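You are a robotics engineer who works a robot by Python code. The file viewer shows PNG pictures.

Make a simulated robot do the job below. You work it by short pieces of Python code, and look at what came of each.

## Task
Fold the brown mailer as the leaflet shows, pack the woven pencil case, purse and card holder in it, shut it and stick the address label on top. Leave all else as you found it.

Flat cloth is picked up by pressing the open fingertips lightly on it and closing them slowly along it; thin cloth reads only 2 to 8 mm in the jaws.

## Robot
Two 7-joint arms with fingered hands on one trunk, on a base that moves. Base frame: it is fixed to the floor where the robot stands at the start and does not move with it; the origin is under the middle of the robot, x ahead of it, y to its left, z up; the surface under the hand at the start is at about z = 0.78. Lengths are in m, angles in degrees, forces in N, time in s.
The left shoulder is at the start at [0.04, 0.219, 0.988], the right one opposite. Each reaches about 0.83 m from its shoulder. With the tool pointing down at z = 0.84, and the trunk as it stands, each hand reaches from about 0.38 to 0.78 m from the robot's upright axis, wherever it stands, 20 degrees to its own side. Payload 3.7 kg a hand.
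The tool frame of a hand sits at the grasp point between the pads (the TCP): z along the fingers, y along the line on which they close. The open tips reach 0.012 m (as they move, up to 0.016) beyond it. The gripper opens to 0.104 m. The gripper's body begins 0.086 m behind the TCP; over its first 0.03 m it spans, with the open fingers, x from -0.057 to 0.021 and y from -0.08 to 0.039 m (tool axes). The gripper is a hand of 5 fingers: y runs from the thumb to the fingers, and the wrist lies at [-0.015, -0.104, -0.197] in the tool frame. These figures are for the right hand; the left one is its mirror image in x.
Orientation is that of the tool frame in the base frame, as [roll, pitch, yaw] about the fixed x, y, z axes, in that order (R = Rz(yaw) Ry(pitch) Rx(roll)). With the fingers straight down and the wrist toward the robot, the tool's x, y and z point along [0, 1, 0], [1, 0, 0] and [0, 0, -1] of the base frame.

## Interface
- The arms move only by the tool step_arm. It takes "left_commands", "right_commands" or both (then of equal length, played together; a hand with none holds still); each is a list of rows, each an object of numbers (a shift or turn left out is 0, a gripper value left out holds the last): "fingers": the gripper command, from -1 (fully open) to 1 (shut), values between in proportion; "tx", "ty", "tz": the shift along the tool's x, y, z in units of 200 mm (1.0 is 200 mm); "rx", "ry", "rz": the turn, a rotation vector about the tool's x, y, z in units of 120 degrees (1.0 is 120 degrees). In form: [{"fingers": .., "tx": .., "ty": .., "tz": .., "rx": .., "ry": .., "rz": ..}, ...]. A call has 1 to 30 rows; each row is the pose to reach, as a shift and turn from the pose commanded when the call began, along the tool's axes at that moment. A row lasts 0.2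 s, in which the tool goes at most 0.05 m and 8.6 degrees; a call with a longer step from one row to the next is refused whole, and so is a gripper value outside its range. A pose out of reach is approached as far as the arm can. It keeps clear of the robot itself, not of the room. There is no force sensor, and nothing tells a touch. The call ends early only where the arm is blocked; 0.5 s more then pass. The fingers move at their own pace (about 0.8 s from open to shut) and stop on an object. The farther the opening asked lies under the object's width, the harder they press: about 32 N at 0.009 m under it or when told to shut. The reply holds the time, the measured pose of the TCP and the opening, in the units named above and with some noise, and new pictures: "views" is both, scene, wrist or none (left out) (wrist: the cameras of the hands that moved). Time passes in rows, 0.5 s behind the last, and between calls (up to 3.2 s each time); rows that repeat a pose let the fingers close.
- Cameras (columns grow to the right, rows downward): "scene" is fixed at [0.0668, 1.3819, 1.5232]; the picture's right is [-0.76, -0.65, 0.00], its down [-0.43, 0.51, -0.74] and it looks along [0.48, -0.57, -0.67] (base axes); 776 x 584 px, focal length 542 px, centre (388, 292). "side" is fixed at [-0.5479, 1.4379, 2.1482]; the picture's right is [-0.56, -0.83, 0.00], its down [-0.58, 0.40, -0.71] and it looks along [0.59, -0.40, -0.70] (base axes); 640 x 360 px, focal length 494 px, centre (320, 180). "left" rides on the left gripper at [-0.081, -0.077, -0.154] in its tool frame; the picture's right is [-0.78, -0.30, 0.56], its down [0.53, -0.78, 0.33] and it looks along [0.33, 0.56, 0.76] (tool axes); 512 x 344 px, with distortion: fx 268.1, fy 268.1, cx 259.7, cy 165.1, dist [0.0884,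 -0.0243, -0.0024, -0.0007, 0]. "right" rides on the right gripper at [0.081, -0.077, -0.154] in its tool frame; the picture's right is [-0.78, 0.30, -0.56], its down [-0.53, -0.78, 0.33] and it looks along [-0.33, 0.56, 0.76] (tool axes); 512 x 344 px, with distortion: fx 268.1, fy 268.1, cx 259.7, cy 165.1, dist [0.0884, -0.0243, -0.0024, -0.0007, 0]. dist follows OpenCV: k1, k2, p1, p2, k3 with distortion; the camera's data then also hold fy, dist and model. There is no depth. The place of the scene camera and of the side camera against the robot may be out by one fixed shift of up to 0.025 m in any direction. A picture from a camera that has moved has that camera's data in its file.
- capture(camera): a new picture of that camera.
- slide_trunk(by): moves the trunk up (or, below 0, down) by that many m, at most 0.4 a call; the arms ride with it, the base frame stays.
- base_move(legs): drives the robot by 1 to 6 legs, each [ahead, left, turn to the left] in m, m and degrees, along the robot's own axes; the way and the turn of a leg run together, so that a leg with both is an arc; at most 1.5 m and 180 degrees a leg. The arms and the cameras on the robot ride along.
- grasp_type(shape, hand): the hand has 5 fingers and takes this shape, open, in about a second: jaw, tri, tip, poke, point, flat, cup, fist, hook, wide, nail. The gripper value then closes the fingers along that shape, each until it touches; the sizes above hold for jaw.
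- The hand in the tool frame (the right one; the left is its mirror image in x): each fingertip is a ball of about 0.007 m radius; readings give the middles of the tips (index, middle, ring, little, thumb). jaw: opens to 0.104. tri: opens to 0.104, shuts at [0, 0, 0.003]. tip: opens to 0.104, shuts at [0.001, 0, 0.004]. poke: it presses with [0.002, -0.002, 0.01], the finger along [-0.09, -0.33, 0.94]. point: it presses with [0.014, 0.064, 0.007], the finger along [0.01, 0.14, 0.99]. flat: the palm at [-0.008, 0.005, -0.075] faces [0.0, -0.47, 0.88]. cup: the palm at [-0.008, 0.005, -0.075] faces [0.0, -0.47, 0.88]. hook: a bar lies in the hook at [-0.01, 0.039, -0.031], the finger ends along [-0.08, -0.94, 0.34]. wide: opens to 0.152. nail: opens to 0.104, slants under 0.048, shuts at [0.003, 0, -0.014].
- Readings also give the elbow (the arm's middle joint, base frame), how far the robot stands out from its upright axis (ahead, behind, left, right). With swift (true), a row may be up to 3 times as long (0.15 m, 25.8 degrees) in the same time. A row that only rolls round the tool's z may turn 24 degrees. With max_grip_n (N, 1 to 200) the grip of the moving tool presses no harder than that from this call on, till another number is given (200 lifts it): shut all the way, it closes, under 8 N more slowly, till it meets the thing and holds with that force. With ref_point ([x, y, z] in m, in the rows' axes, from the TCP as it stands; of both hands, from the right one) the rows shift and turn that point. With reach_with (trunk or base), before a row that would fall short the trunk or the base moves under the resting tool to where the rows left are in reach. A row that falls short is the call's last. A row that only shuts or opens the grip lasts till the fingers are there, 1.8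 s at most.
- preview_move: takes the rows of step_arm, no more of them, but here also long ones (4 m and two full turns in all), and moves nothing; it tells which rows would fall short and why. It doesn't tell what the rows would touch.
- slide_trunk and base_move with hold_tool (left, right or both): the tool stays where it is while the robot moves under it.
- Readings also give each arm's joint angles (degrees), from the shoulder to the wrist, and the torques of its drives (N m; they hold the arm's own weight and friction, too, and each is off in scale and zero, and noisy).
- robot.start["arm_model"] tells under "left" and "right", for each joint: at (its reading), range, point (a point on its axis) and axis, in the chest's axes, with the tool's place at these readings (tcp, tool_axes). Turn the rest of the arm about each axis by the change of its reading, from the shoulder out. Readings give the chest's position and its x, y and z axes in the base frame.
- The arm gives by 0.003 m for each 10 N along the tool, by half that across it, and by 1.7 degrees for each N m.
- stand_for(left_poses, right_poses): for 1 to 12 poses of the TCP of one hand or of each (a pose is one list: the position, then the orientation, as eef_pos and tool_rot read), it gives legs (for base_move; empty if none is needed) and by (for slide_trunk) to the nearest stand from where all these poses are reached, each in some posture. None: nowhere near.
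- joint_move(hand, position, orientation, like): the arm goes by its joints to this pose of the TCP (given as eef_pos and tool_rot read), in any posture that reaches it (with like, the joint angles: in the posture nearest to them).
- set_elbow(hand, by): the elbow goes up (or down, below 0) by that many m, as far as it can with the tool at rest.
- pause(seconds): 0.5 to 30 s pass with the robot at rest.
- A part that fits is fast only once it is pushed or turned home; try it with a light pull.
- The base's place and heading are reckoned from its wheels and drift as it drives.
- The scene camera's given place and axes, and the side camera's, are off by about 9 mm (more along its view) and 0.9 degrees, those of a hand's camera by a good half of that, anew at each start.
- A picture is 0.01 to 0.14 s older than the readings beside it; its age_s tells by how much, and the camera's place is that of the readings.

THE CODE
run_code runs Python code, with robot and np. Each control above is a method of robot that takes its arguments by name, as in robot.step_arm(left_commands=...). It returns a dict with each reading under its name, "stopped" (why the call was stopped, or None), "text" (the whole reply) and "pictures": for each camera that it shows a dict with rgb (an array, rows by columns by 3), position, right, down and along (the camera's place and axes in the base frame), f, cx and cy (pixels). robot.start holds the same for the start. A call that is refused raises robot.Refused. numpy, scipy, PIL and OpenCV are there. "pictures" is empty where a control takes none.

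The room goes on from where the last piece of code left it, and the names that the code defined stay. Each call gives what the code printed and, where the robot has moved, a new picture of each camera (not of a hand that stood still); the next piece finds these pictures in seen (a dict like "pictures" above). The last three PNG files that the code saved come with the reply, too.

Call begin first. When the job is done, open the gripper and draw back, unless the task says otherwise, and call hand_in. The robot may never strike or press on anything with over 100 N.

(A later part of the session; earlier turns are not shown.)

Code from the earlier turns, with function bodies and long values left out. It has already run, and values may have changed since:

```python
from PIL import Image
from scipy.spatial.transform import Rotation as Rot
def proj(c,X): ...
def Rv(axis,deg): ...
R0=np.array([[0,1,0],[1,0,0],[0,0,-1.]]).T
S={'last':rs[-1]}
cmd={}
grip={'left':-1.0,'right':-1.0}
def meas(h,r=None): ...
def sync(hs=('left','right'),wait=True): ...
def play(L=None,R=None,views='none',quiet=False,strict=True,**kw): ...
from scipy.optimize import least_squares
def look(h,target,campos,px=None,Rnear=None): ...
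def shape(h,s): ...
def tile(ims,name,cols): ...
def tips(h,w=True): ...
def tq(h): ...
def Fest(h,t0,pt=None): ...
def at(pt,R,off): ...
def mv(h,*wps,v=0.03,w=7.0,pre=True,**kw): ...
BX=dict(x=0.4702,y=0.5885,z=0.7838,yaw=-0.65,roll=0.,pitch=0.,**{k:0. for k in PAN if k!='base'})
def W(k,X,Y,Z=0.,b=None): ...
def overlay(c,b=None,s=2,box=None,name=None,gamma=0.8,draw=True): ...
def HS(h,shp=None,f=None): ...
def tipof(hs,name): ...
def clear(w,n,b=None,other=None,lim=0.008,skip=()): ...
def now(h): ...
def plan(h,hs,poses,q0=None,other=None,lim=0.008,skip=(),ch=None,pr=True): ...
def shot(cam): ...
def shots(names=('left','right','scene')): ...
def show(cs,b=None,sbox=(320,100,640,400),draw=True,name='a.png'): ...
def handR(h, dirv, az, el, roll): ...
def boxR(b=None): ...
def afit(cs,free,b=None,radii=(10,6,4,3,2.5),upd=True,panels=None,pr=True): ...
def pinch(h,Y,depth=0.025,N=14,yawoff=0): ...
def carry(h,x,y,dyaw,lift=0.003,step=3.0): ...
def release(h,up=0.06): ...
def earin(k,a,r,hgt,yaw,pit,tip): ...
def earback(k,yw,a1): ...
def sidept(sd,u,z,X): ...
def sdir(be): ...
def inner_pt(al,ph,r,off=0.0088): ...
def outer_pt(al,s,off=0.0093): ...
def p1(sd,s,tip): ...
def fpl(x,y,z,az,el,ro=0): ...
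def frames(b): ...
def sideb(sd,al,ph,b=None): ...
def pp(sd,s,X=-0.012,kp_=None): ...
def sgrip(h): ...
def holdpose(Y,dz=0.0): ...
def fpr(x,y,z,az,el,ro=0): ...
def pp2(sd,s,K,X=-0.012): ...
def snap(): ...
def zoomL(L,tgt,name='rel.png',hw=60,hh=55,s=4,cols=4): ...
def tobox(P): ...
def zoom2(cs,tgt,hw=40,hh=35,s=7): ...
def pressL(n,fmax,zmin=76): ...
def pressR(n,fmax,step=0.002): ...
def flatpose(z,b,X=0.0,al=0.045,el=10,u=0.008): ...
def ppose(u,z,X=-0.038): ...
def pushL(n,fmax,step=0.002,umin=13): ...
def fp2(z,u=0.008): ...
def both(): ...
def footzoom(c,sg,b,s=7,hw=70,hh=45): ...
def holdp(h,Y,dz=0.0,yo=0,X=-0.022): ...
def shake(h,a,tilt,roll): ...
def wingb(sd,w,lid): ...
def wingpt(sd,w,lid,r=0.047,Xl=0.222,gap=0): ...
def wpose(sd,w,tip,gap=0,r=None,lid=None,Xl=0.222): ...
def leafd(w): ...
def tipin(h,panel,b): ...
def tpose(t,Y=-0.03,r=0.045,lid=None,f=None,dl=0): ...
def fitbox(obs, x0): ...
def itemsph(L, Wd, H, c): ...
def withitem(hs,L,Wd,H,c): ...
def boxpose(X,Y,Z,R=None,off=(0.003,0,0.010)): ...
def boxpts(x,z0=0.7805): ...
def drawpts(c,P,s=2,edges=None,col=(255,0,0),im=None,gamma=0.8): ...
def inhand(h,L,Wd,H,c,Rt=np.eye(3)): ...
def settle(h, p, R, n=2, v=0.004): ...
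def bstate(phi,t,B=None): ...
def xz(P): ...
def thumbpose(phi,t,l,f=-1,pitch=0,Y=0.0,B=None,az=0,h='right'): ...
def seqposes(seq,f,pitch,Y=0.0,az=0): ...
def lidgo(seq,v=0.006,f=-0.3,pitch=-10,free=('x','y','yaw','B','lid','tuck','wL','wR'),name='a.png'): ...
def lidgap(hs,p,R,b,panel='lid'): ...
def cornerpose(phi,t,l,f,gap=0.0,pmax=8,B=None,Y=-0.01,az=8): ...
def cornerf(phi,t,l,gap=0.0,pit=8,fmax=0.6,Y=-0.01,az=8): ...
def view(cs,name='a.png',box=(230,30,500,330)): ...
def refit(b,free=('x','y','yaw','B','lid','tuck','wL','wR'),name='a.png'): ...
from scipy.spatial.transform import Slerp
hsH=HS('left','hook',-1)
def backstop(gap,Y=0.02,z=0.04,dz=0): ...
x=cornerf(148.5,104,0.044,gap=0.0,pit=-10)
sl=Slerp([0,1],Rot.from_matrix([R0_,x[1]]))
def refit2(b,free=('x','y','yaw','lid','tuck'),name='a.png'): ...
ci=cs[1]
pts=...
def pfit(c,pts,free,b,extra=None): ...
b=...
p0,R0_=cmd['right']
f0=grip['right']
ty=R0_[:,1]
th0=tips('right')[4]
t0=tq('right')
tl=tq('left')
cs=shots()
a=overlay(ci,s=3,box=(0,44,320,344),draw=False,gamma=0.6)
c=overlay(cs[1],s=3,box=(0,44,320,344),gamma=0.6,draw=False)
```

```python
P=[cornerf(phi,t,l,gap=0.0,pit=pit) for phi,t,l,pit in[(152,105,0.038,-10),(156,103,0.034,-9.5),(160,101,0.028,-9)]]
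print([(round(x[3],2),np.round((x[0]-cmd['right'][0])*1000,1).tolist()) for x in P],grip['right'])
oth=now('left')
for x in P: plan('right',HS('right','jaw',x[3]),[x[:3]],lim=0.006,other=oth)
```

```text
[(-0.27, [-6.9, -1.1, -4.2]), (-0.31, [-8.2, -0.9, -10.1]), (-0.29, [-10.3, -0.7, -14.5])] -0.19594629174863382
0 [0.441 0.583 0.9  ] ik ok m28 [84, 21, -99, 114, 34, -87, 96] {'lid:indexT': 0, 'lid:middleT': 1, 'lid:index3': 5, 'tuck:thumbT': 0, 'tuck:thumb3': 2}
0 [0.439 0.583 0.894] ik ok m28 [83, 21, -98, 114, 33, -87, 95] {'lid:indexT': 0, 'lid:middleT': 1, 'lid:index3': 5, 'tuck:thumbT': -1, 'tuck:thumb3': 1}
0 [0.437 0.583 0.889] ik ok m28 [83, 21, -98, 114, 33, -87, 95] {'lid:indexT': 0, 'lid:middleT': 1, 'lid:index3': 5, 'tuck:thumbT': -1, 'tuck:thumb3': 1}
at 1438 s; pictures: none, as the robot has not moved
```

```python
f=grip['right']
P=[cornerpose(phi,t,l,f) for phi,t,l in[(152,106,0.038),(156,104,0.034),(160,101.5,0.028)]]
print([(round(x[4],1),np.round((x[0]-cmd['right'][0])*1000,1).tolist(),xz(W('tuck',0.361,0,-0.0035,x[2])).tolist()) for x in P])
t0=tq('right')
mv('right',*[(x[0],x[1]) for x in P],v=0.003,w=2)
print(np.round(Fest('right',t0),1))
cs=refit2(P[-1][2])
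```

```text
[(-12.1, [-8.4, -1.2, -3.3], [-72.6, 0.0, 74.2]), (-12.4, [-11.0, -0.9, -8.8], [-74.7, 0.0, 64.6]), (-11.0, [-12.7, -0.7, -13.5], [-76.7, 0.0, 54.9])]
right pos [0.4347 0.581  0.892 ] rot [169.1   1.5  91.5] err mm [-0.2 -2.2  1.6] deg 0.2 w 0.0618 q [80, 22, -96, 116, 29, -90, 94]
[2.5 1.2 0.4]
{'x': 0.4729, 'y': 0.5813, 'yaw': -5.7, 'lid': 66.8, 'tuck': 102.4} med 0.26 n 89
phi 158.6 thumb in tuck [321.9  -9.6  -8.8] idx in lid [230.2   6.   -9.6] E [-76.1  -0.   58.4] Lidx [128.1   4.7 -14.3]
at 1441 s; pictures: scene, right, side, a.png
```

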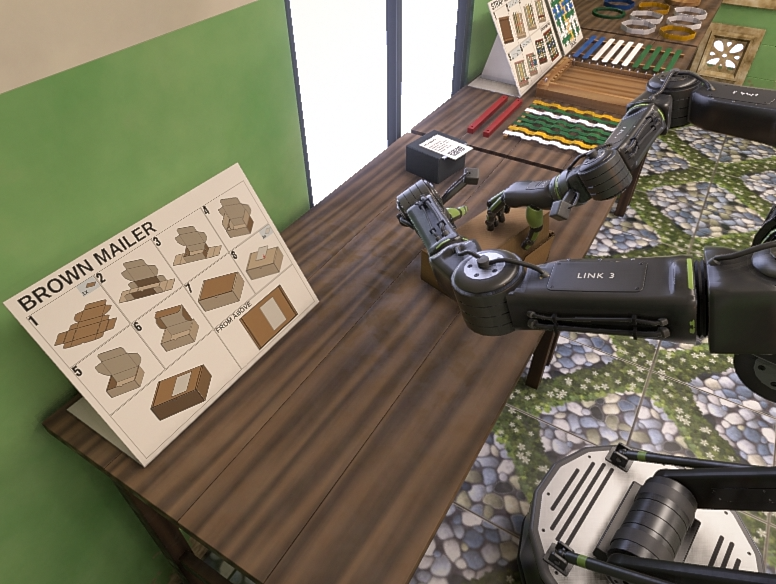

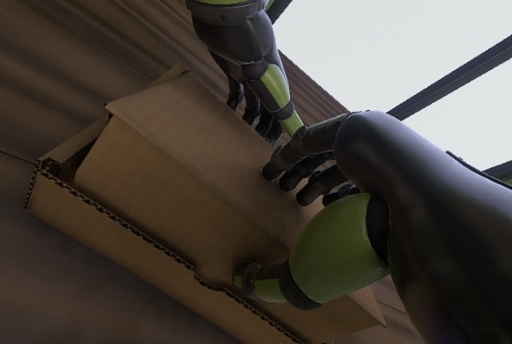

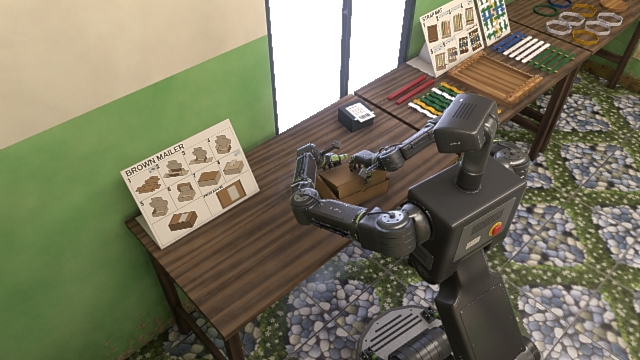

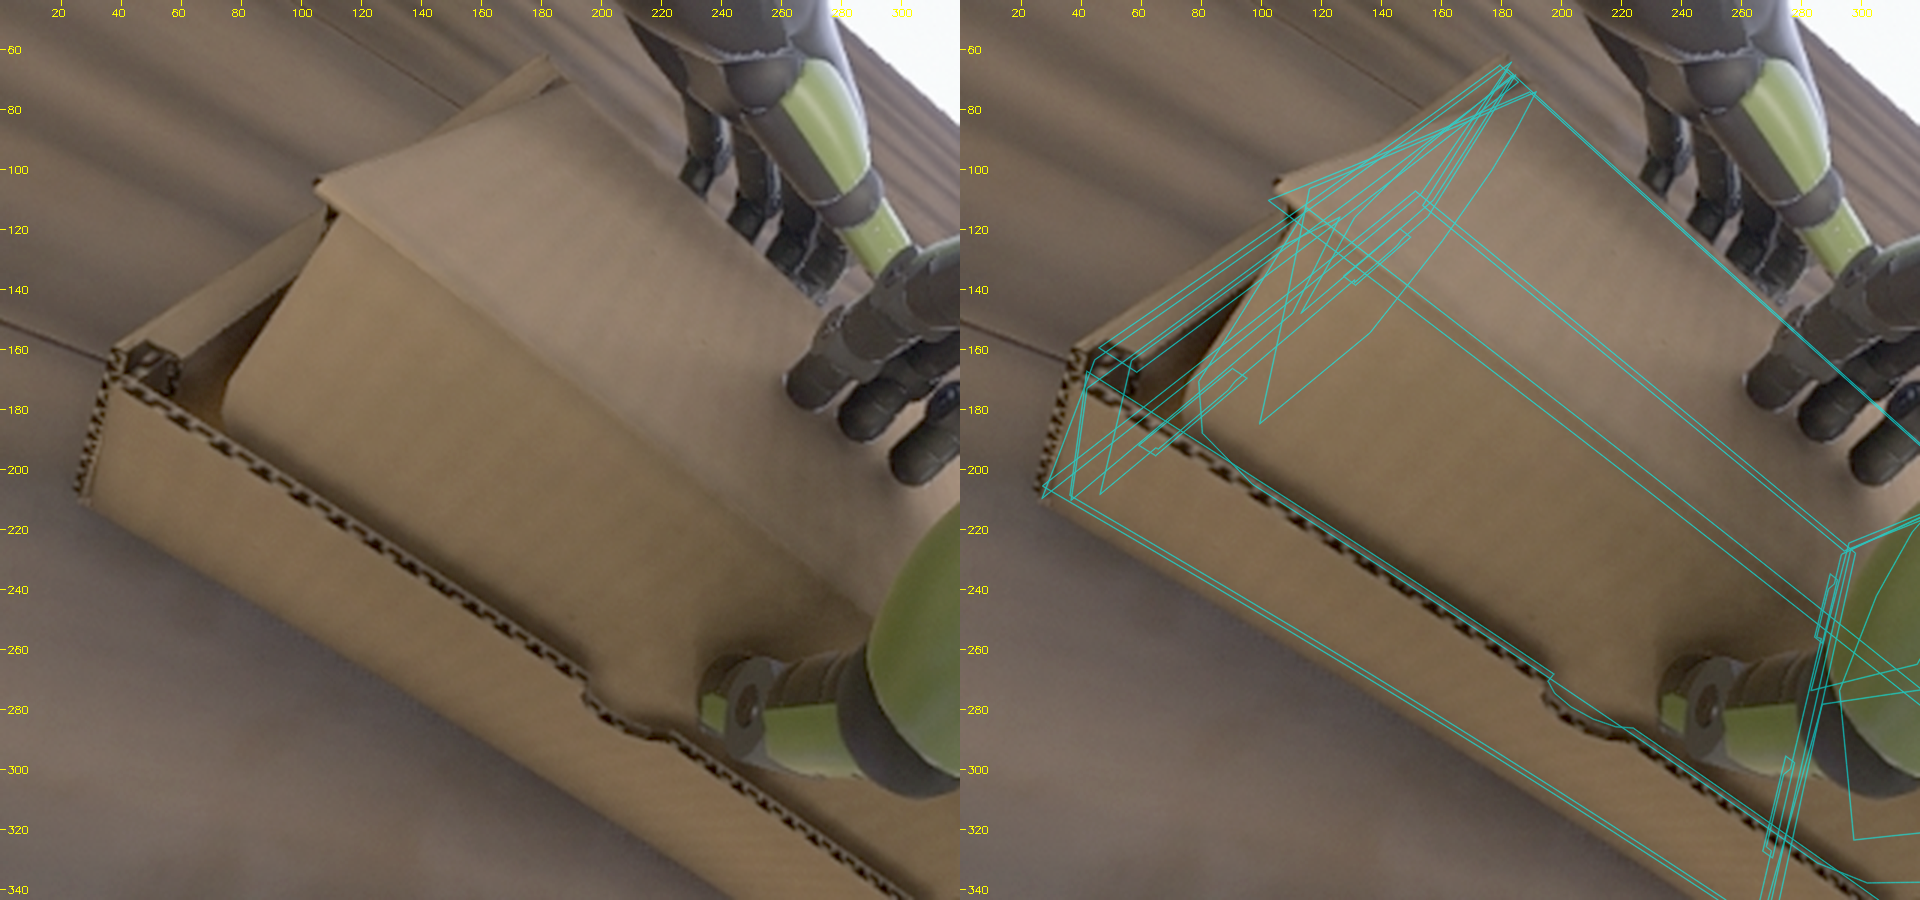

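```python
def lidpress(phi,Xl,pit,f=None,Y=0.0,az=8,gap=0.0,h='right'):
    f=grip[h] if f is None else f; hs=HS(h,'jaw',f)
    b=bstate(phi,max(88,102-(phi-159)*0.62)); R=boxR()@Rv('y',pit)@Rv('z',az)@R0
    p=at(W('lid',Xl,Y,-0.0035-0.007-0.01,b),R,tipof(hs,'indexT')); g=lidgap(hs,p,R,b); nrm=-frames(b)['lid'][0][:,2]
    return p-nrm*(g-gap),R,b
P=[lidpress(phi,Xl,pit,Y=0.007) for phi,Xl,pit in[(161,0.238,-9),(163,0.25,-6),(166,0.258,-3),(171,0.26,-1),(176,0.26,0),(180,0.26,0)]]
print([np.round((x[0]-cmd['right'][0])*1000,1).tolist() for x in P])
ws=plan('right',HS('right'),P,lim=0.012,other=now('left'))
```

```text
[[-10.3, -0.6, 2.4], [-23.0, 0.7, 4.9], [-32.5, 1.6, 3.8], [-37.0, 2.1, -3.9], [-38.8, 2.2, -12.8], [-39.7, 2.3, -20.6]]
0 [0.425 0.583 0.893] ik ok m27 [84, 21, -100, 116, 34, -88, 97] {'lid:middle3': 6, 'lid:ringT': 2, 'lid:middleT': 1, 'lid:indexT': -1, 'lid:index3': 4, 'lid:ring3': 7, 'tuck:thumbT': 8, 'tuck:thumb3': 9}
1 [0.412 0.584 0.895] ik ok m27 [87, 21, -101, 117, 39, -87, 99] {'lid:middle3': 6, 'lid:ringT': 2, 'lid:middleT': 1, 'lid:indexT': -1, 'lid:index3': 4, 'lid:ring3': 7}
2 [0.402 0.585 0.894] ik ok m26 [88, 21, -101, 118, 43, -86, 99] {'lid:middle3': 5, 'lid:ringT': 3, 'lid:middleT': 1, 'lid:indexT': -1, 'lid:index3': 4, 'lid:ring3': 7}
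3 [0.398 0.585 0.887] ik ok m27 [87, 21, -101, 117, 44, -85, 99] {'lid:middle3': 5, 'lid:ringT': 3, 'lid:middleT': 1, 'lid:indexT': -1, 'lid:index3': 4, 'lid:ring3': 7}
4 [0.396 0.585 0.878] ik ok m28 [85, 21, -100, 116, 44, -85, 98] {'lid:middle2': 12, 'lid:middle3': 4, 'lid:ringT': 3, 'lid:middleT': 1, 'lid:indexT': -1, 'lid:index3': 4, 'lid:ring3': 7}
5 [0.395 0.585 0.87 ] ik ok m28 [84, 21, -100, 116, 42, -86, 98] {'lid:middle2': 11, 'lid:middle3': 4, 'lid:ringT': 3, 'lid:middleT': 0, 'lid:indexT': 0, 'lid:index3': 4, 'lid:ring3': 7}
at 1441 s; pictures: none, as the robot has not moved
```

```python
mv('right',*[(x[0],x[1]) for x in P[:3]],v=0.004,w=2)
t0=tq('right')
for phi in(169,172,175,177,178.5):
    x=lidpress(phi,0.26,0,Y=0.007); mv('right',x[:2],v=0.003,w=1.5,quiet=True); F=Fest('right',t0); print(phi,np.round(F,1),np.round((meas('right')[0]-cmd['right'][0])*1000,1),np.round(tips('right')[:2,2],4))
    if F[2]>8: break
cs=refit2(x[2],free=('x','y','yaw','lid','B'))
```

```text
right pos [0.4027 0.5825 0.8951] rot [177.1   0.5  92.3] err mm [ 0.3 -2.3  0.9] deg 0.1 w 0.0647 q [81, 22, -93, 118, 40, -91, 93]
169 [ 0.5  1.2 -1. ] [-0.8 -2.1 -0.4] [0.8858 0.886 ]
172 [-0.6  1.1 -0.7] [ 0.4 -0.9 -0.1] [0.8803 0.8808]
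175 [-0.5  0.1 -0.7] [-0.9 -1.9 -0.5] [0.8742 0.8747]
177 [-1.9  0.1 -0.5] [-0.1 -1.   0. ] [0.8724 0.8713]
178.5 [-2.  -0.2 -0.8] [-0.7 -0.5 -0.4] [0.8684 0.8681]
{'x': 0.462, 'y': 0.5771, 'yaw': -6.0, 'lid': 72.9, 'B': 86.5} med 0.22 n 72
phi 159.4 thumb in tuck [345.5  -5.5 -33.9] idx in lid [253.2  11.8  25.3] E [-83.2   0.   60.3] Lidx [129.8  10.6 -19.5]
at 1447 s; pictures: scene, right, side, a.png
```

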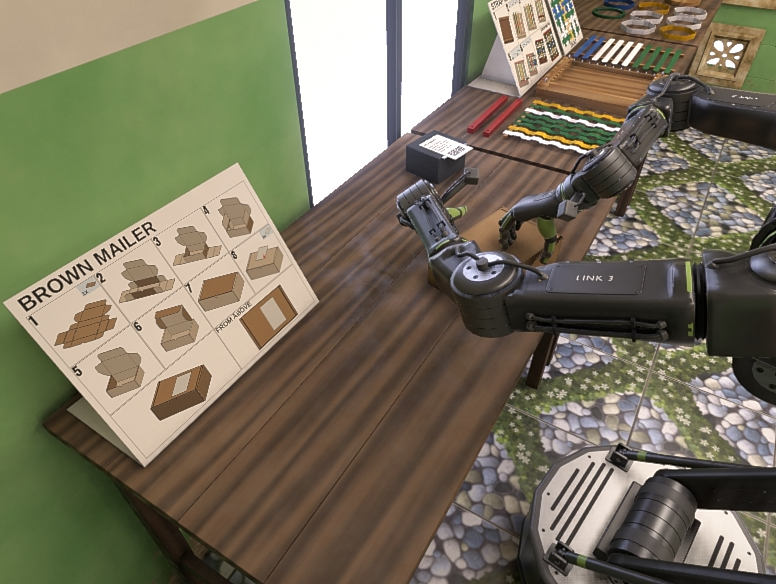

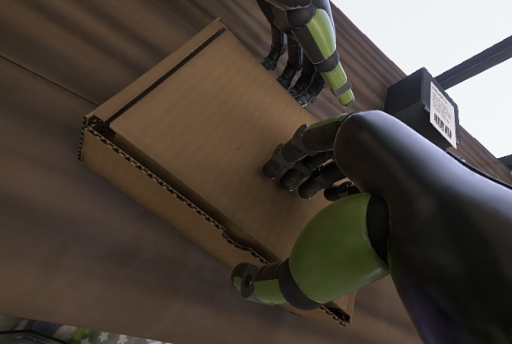

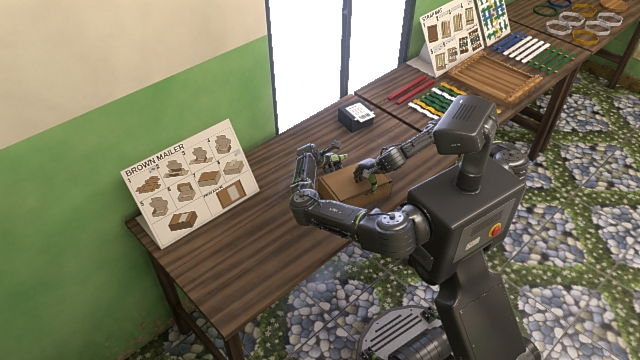

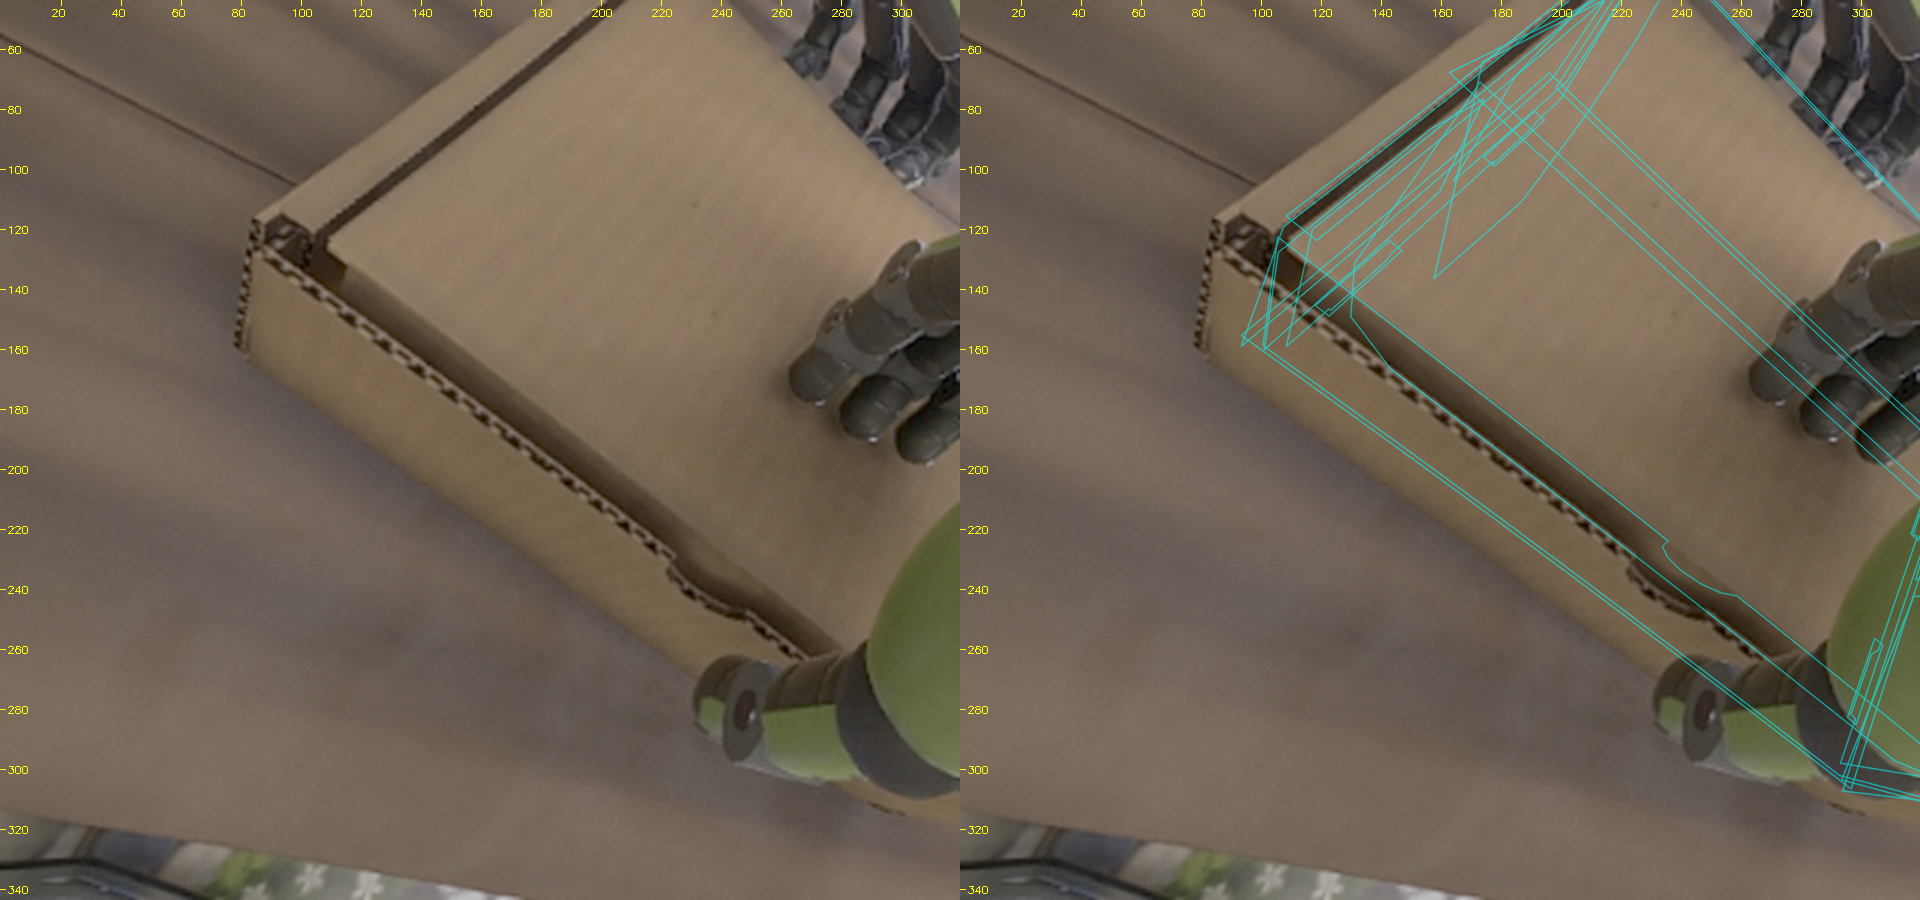

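```python
BX.update(x=0.452,y=0.585,yaw=-6.0,B=89,lid=89,tuck=90,F=85.5)
p,R=cmd['left']
pL,RL=look('left',W('base',-0.02,0,0.07),W('base',-0.10,0.33,0.20),Rnear=Rv('z',-30)@Rv('y',-10)@R0)
path=[(p+[0.015,0,0.015],R),(p+[0.03,0.06,0.06],R),(p+[0.02,0.16,0.10],R),(pL,RL)]
ws=plan('left',hsH,path,lim=0.02,other=now('right'))
ok=all(len(clear(*w,lim=0.006,other=None))==0 for w in ws); print(ok)
if ok:
    mv('left',*path,v=0.02); shape('left','jaw'); sync('left',wait=False)
    cs=shots(); afit(cs,['x','y','yaw','F','B','lid'],panels=['base','F','B','lid','oL','oR','sL','sR']); show(cs,name='a.png'); print('phi',BX['B']+BX['lid'],tipin('right','lid',BX))
```

```text
0 [0.544 0.597 0.84 ] ik ok m39 [67, 16, -67, 51, 95, -62, -1] {}
1 [0.559 0.657 0.885] ik ok m44 [70, 21, -61, 51, 95, -70, -4] {}
2 [0.549 0.757 0.925] ik ok m37 [71, 32, -58, 55, 100, -78, -9] {}
3 [0.479 0.788 0.88 ] ik ok m37 [29, 32, -9, 70, 111, -78, -47] {}
True
left pos [0.4754 0.7886 0.879 ] rot [139.2  32.6  23.7] err mm [-3.3  0.2 -0.5] deg 0.4 w 0.0401 q [41, 50, -47, 72, 145, -59, -61]
{'x': 0.4554, 'y': 0.5826, 'yaw': -5.5, 'F': 85.4, 'B': 89.5, 'lid': 92.1} med 0.53 n 185
phi 181.63751050824183 [[244.7   7.4 -15.9]
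 [243.6  -8.8 -15.3]
 [240.5 -25.1 -18.9]
 [235.8 -38.5 -31.2]
 [320.9  -9.2 -19.2]]
at 1453 s; pictures: scene, left, side, a.png
```

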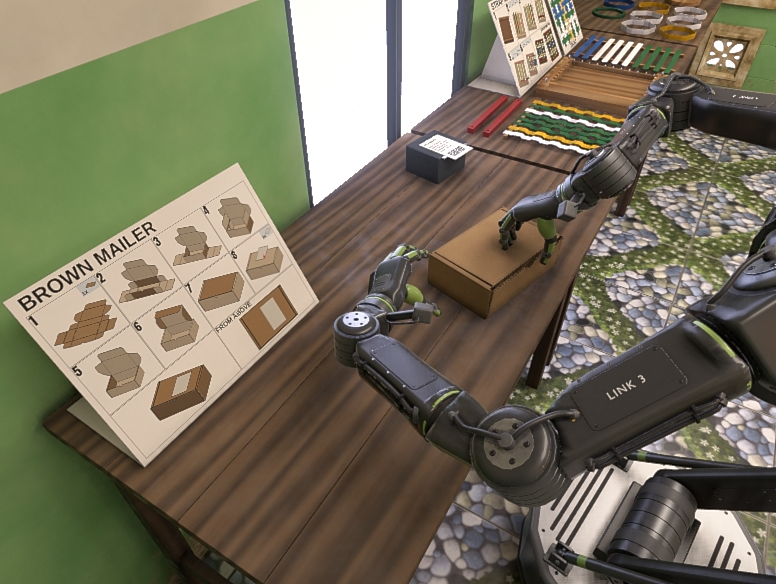

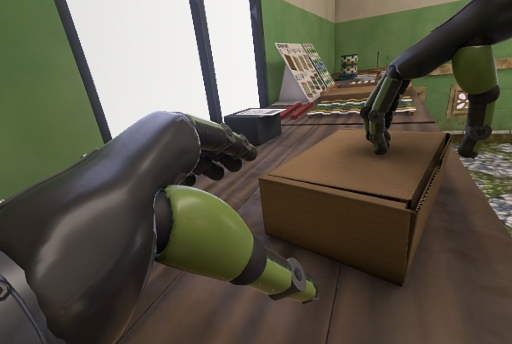

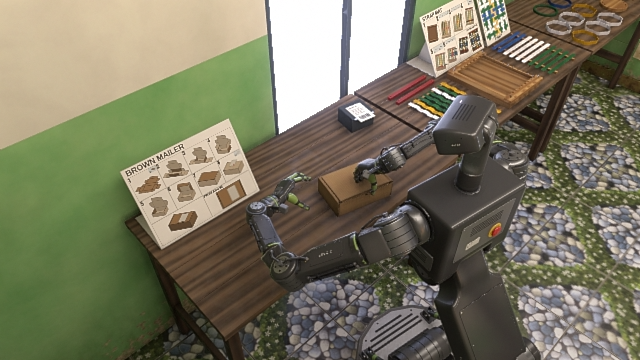

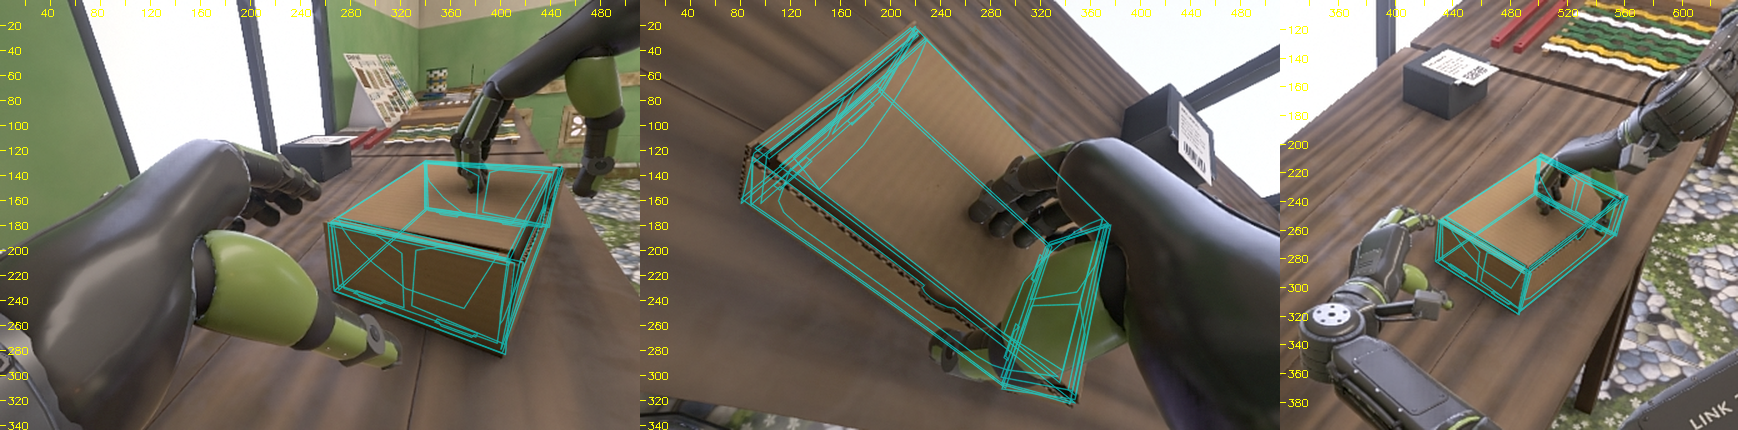

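```python
ims=[overlay(cs[0],s=4,box=(250,110,470,250),draw=False,gamma=0.7)]
t0=tq('right')
for i in range(8):
    mv('right',(cmd['right'][0]+[0,0,-0.001],None),quiet=True); F=Fest('right',t0); print(i,np.round(F,1),np.round((meas('right')[0]-cmd['right'][0])*1000,1),np.round(tips('right')[:2,2],4),np.round(tips('right',False)[:2,1:]*1000,1).tolist())
    if F[2]>4: break
c=shot('left'); ims.append(overlay(c,s=4,box=(250,110,470,250),draw=False,gamma=0.7))
tile(ims,'a.png',2)
```

```text
0 [-0.2 -0.3  1.6] [-2.4  0.9 -0.3] [0.8675 0.867 ] [[38.9, 3.8], [37.8, 4.3]]
1 [-0.4  0.6  1.7] [-0.5  0.4  0.1] [0.8684 0.8664] [[37.1, 2.3], [37.8, 4.3]]
2 [-0.7 -0.9  2.1] [ 0.4 -0.7 -0.3] [0.8653 0.865 ] [[38.1, 4.0], [37.8, 4.3]]
3 [-0.4  0.4  1.9] [-0.1 -0.5  0.2] [0.8648 0.8649] [[38.1, 4.0], [39.1, 3.8]]
4 [-0.8  0.1  1.8] [ 0.5 -0.6 -0.3] [0.8633 0.8635] [[38.1, 4.0], [38.3, 3.7]]
5 [0.8 0.9 1.8] [ 0.2 -1.1  0.5] [0.8628 0.8639] [[38.2, 4.3], [38.7, 3.2]]
6 [ 0.2 -0.6  5.1] [ 0.8 -1.   1.2] [0.8626 0.863 ] [[38.2, 4.3], [38.6, 3.9]]
at 1457 s; pictures: scene, right, left, side, a.png
```

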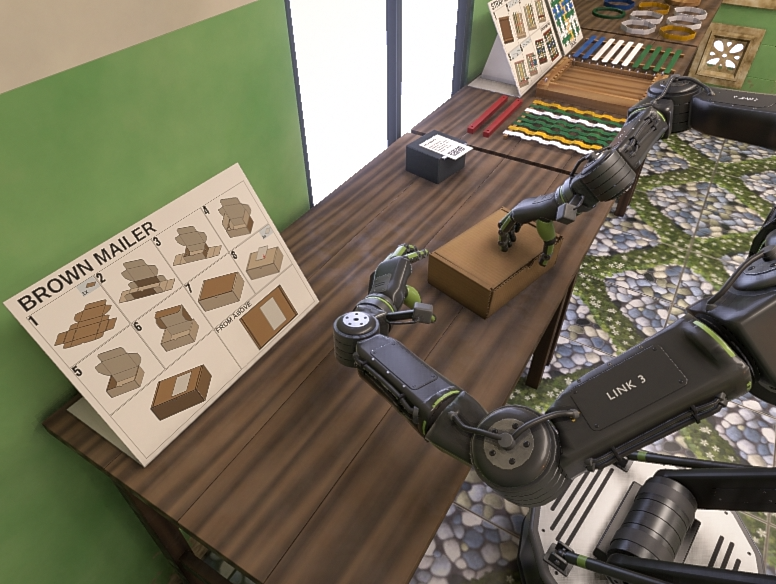

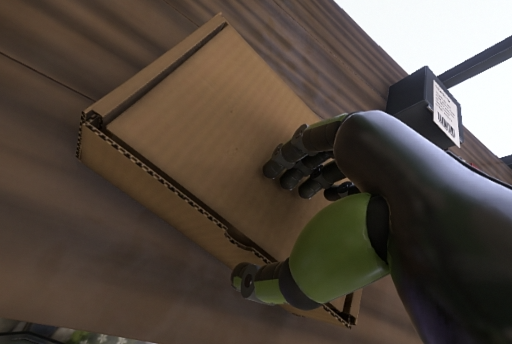

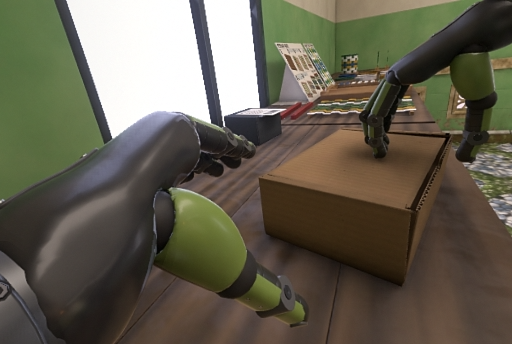

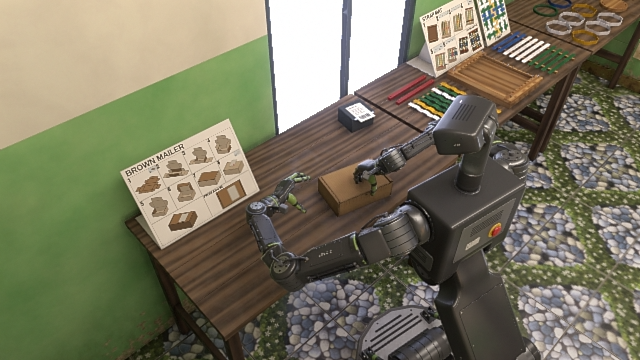

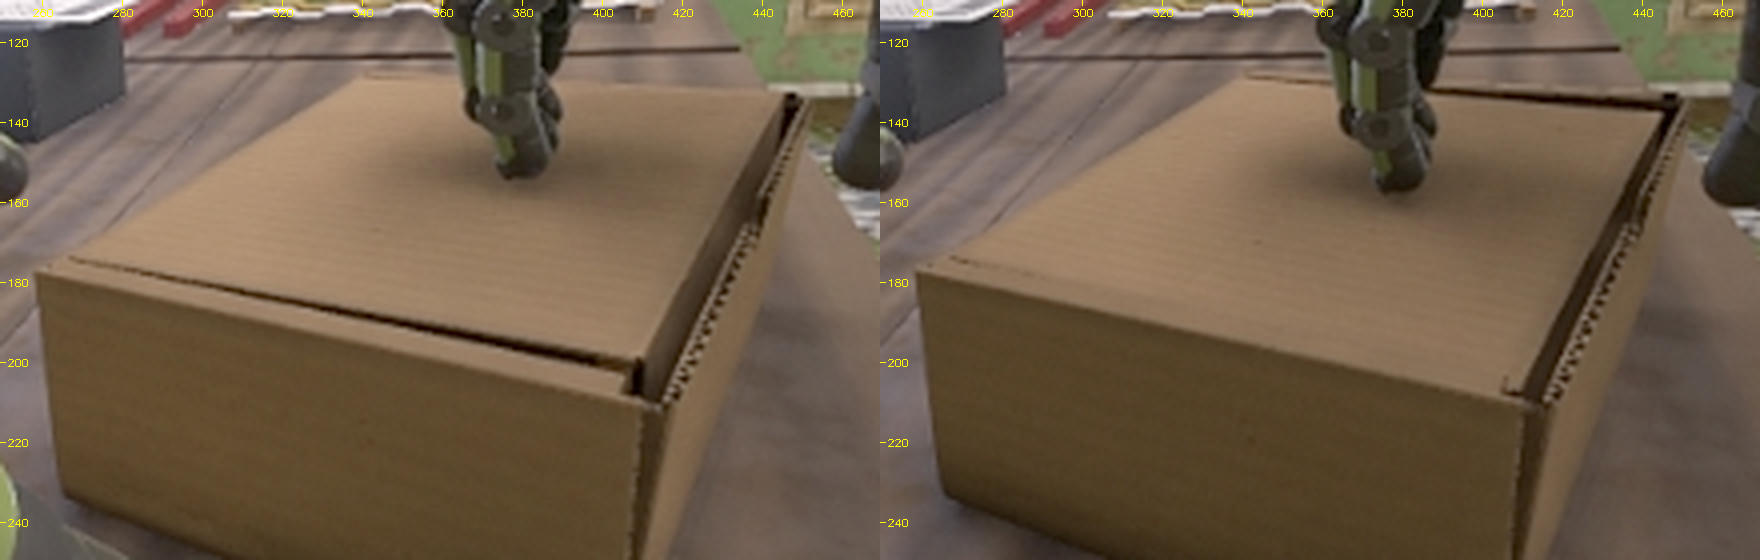

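```python
mv('right',(cmd['right'][0]+[0,0,0.0005],None),quiet=True)
for i in range(2): S['last']=robot.pause(seconds=30)
ims=[]
for dz in(0.004,0.006,0.01):
    mv('right',(cmd['right'][0]+[0,0,dz],None),v=0.001,quiet=True)
    c=shot('left'); ims.append(overlay(c,s=4,box=(250,100,470,240),draw=False,gamma=0.7))
S['last']=robot.pause(seconds=10)
c=shot('left'); ims.append(overlay(c,s=4,box=(250,100,470,240),draw=False,gamma=0.7))
tile(ims,'a.png',2)
```

```text
at 1532 s; pictures: scene, right, side, a.png
```

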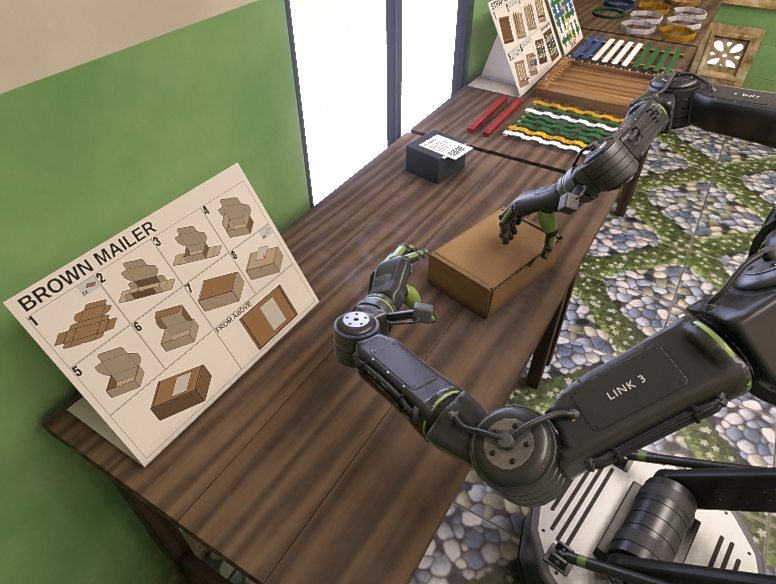

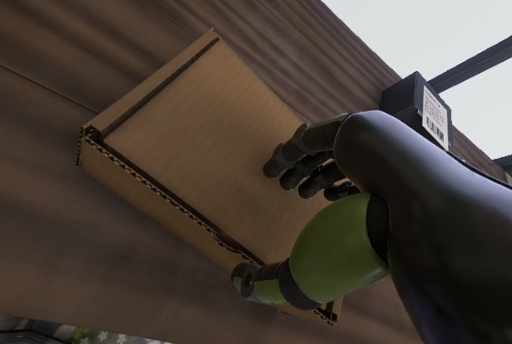

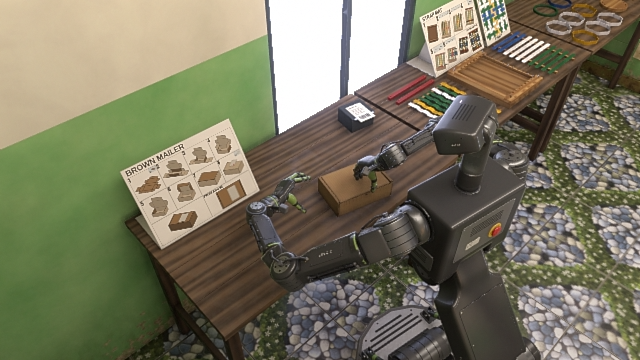

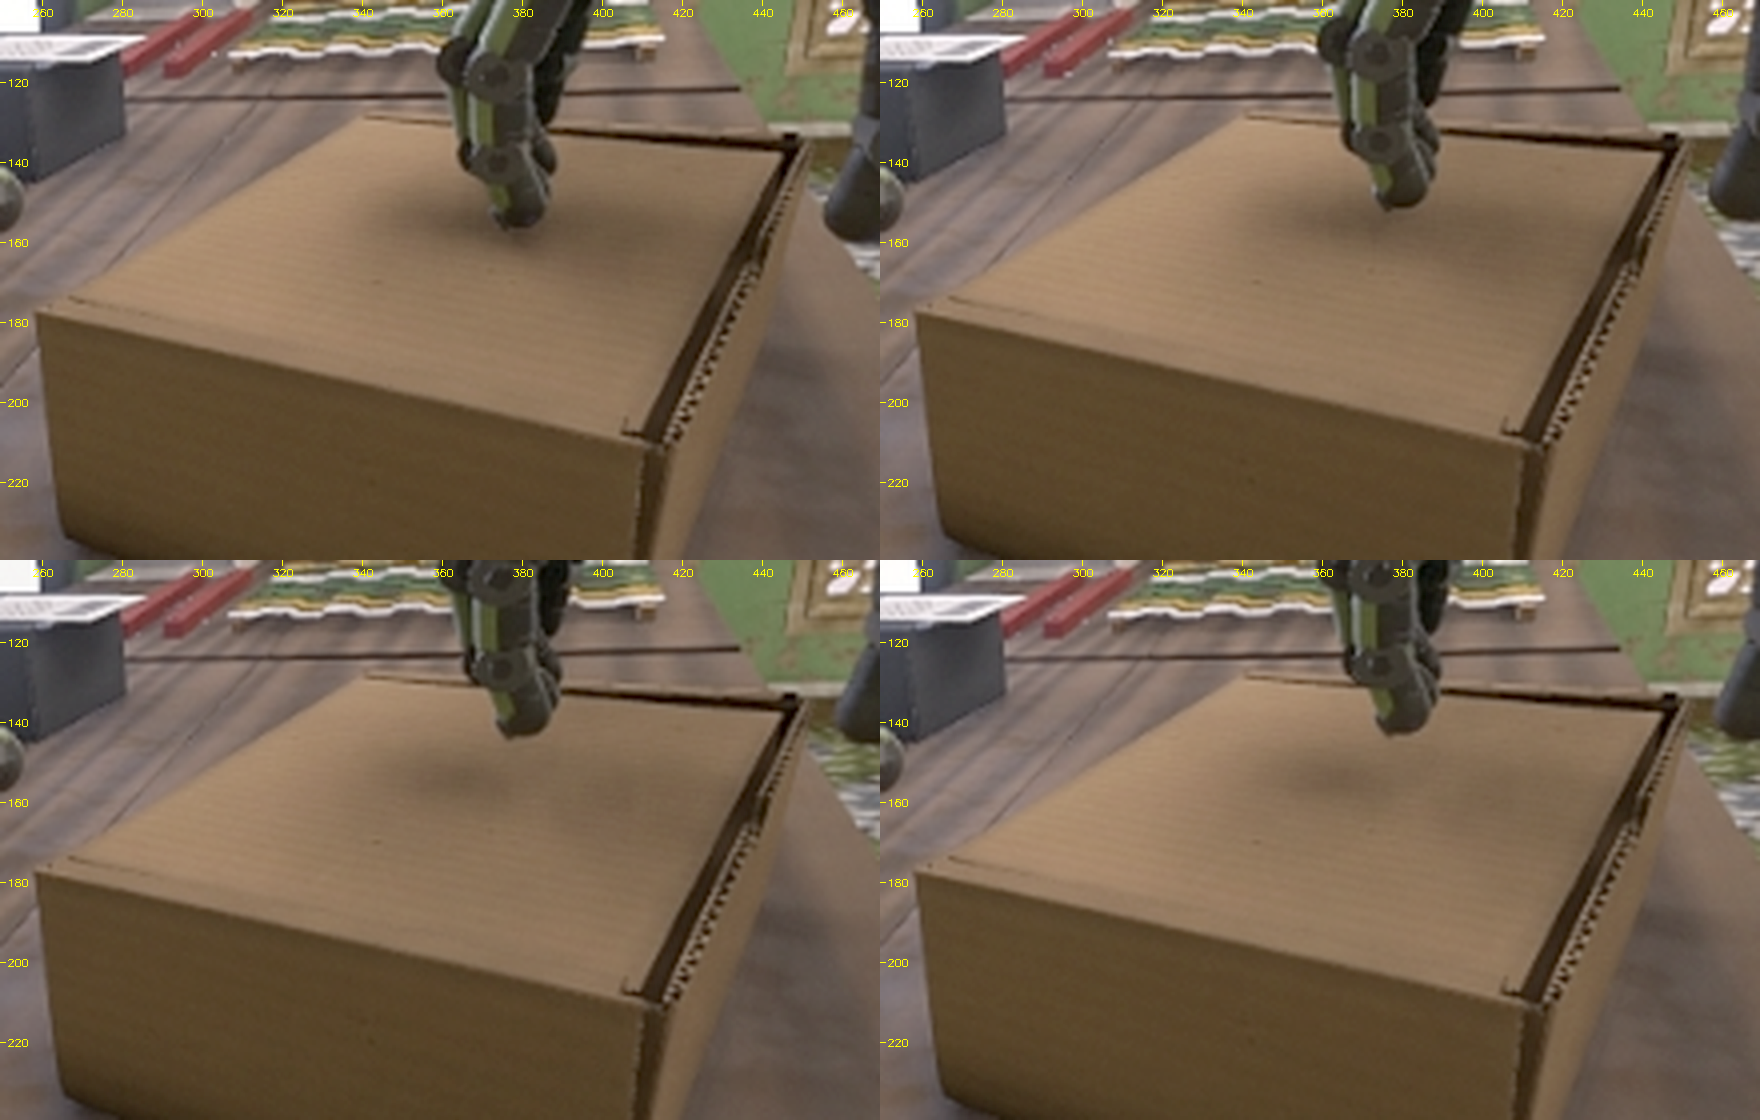

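```python
mv('right',(cmd['right'][0]+[0,0,0.05],None,-0.7),(np.array([0.47,0.42,0.98]),Rv('z',0)@R0))
pl,Rl=look('left',[0.665,0.98,0.86],[0.44,0.95,1.0],Rnear=Rv('z',0)@Rv('y',-20)@R0)
wl=plan('left',HS('left'),[(pl,Rl)],lim=0.04); print(leafd(wl[0]))
ps=[look('right',[0.79,0.32,0.85],cp,Rnear=Rv('z',0)@R0) for cp in([0.55,0.33,1.10],[0.60,0.40,1.02],[0.60,0.26,0.97])]
ws=plan('right',HS('right'),ps,lim=0.04)
for w in ws: print(np.round(w[0][:,0].max(),3),np.round((w[0][:,2]-w[0][:,3]).min(),3), np.round(w[0][w[0][:,0].argmax(),:3],3))
```

```text
right pos [0.47   0.4199 0.9799] rot [180.    0.   90.3] err mm [ 0.  -0.1 -0.1] deg 0.3 w 0.0889 q [88, 49, -82, 114, 58, -80, 66]
0 [0.582 1.054 0.92 ] ik FAIL 0.011 m0 [103, 69, -131, 90, 164, 27, -65] {}
(np.float64(0.089), 'middleT')
0 [0.671 0.24  0.989] ik ok m69 [80, 48, -75, 71, 52, -44, 33] {}
1 [0.71  0.27  0.943] ik ok m57 [75, 34, -75, 62, 20, -51, 50] {}
2 [0.756 0.22  0.875] ik FAIL 0.046 m0 [75, 20, -132, 2, 39, 33, 99] {}
0.725 0.961 [0.725 0.229 1.021]
0.76 0.911 [0.76  0.258 0.98 ]
0.804 0.837 [0.804 0.195 0.897]
at 1535 s; pictures: scene, right, side
```

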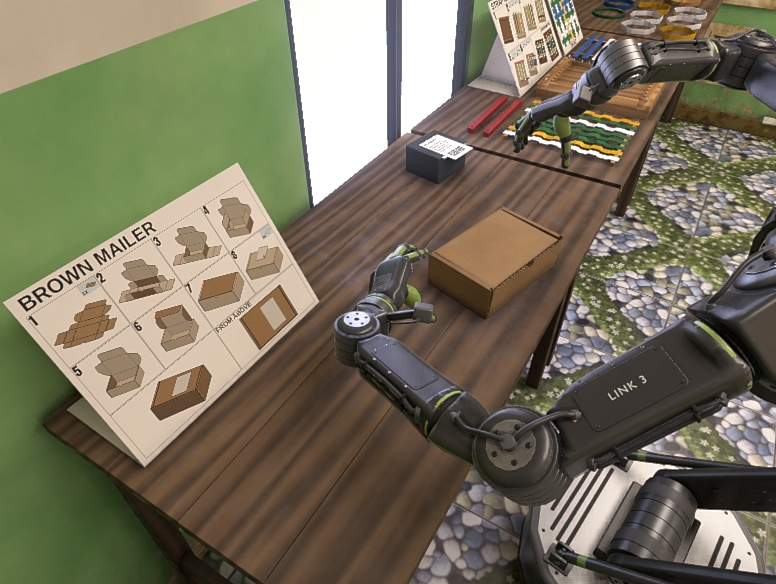

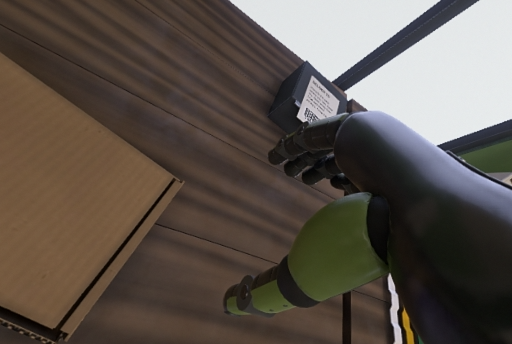

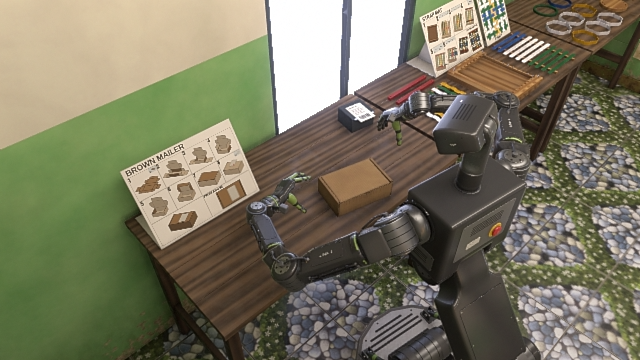

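```python
Rl=Rv('z',-10)@Rv('y',-5)@R0
path=[(cmd['left'][0]+[-0.02,0.06,0.07],None),(np.array([0.46,0.95,0.95]),Rv('z',-20)@R0),(np.array([0.53,1.07,0.93]),Rl)]
wl=plan('left',HS('left'),[(p,cmd['left'][1] if R is None else R) for p,R in path],lim=0.03); print([leafd(w)[0] for w in wl])
mv('left',*path); cl=shot('left')
mv('right',ps[0]); L1=shot('right')
mv('right',ps[1]); L2=shot('right')
Image.fromarray(overlay(cl,s=3,draw=False)).save('b.png')
tile([overlay(c,s=3,box=(0,20,300,320),draw=False) for c in(L1,L2)],'a.png',2); print(L1['i'],L2['i'])
```

```text
0 [0.455 0.848 0.949] ik ok m33 [28, 41, -3, 76, 116, -82, -40] {}
1 [0.46 0.95 0.95] ik ok m40 [42, 68, -30, 104, 74, -70, 6] {}
2 [0.53 1.07 0.93] ik ok m54 [46, 64, -30, 77, 75, -61, -10] {}
[np.float64(0.216), np.float64(0.194), np.float64(0.111)]
left pos [0.5334 1.0695 0.9279] rot [175.1   0.   79.7] err mm [ 3.4 -0.5 -2.1] deg 0.3 w 0.104 q [58, 69, -52, 77, 83, -54, -8]
right pos [0.6705 0.2405 0.987 ] rot [159.6   2.   88.4] err mm [-0.6  0.4 -2.1] deg 0.3 w 0.0889 q [84, 49, -81, 71, 54, -42, 35]
right pos [0.7094 0.2689 0.9412] rot [154.1  15.1  78.6] err mm [-0.7 -0.9 -1.5] deg 0.2 w 0.0889 q [80, 35, -84, 63, 24, -49, 55]
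535 536
at 1542 s; pictures: scene, right, left, side, b.png, a.png
```

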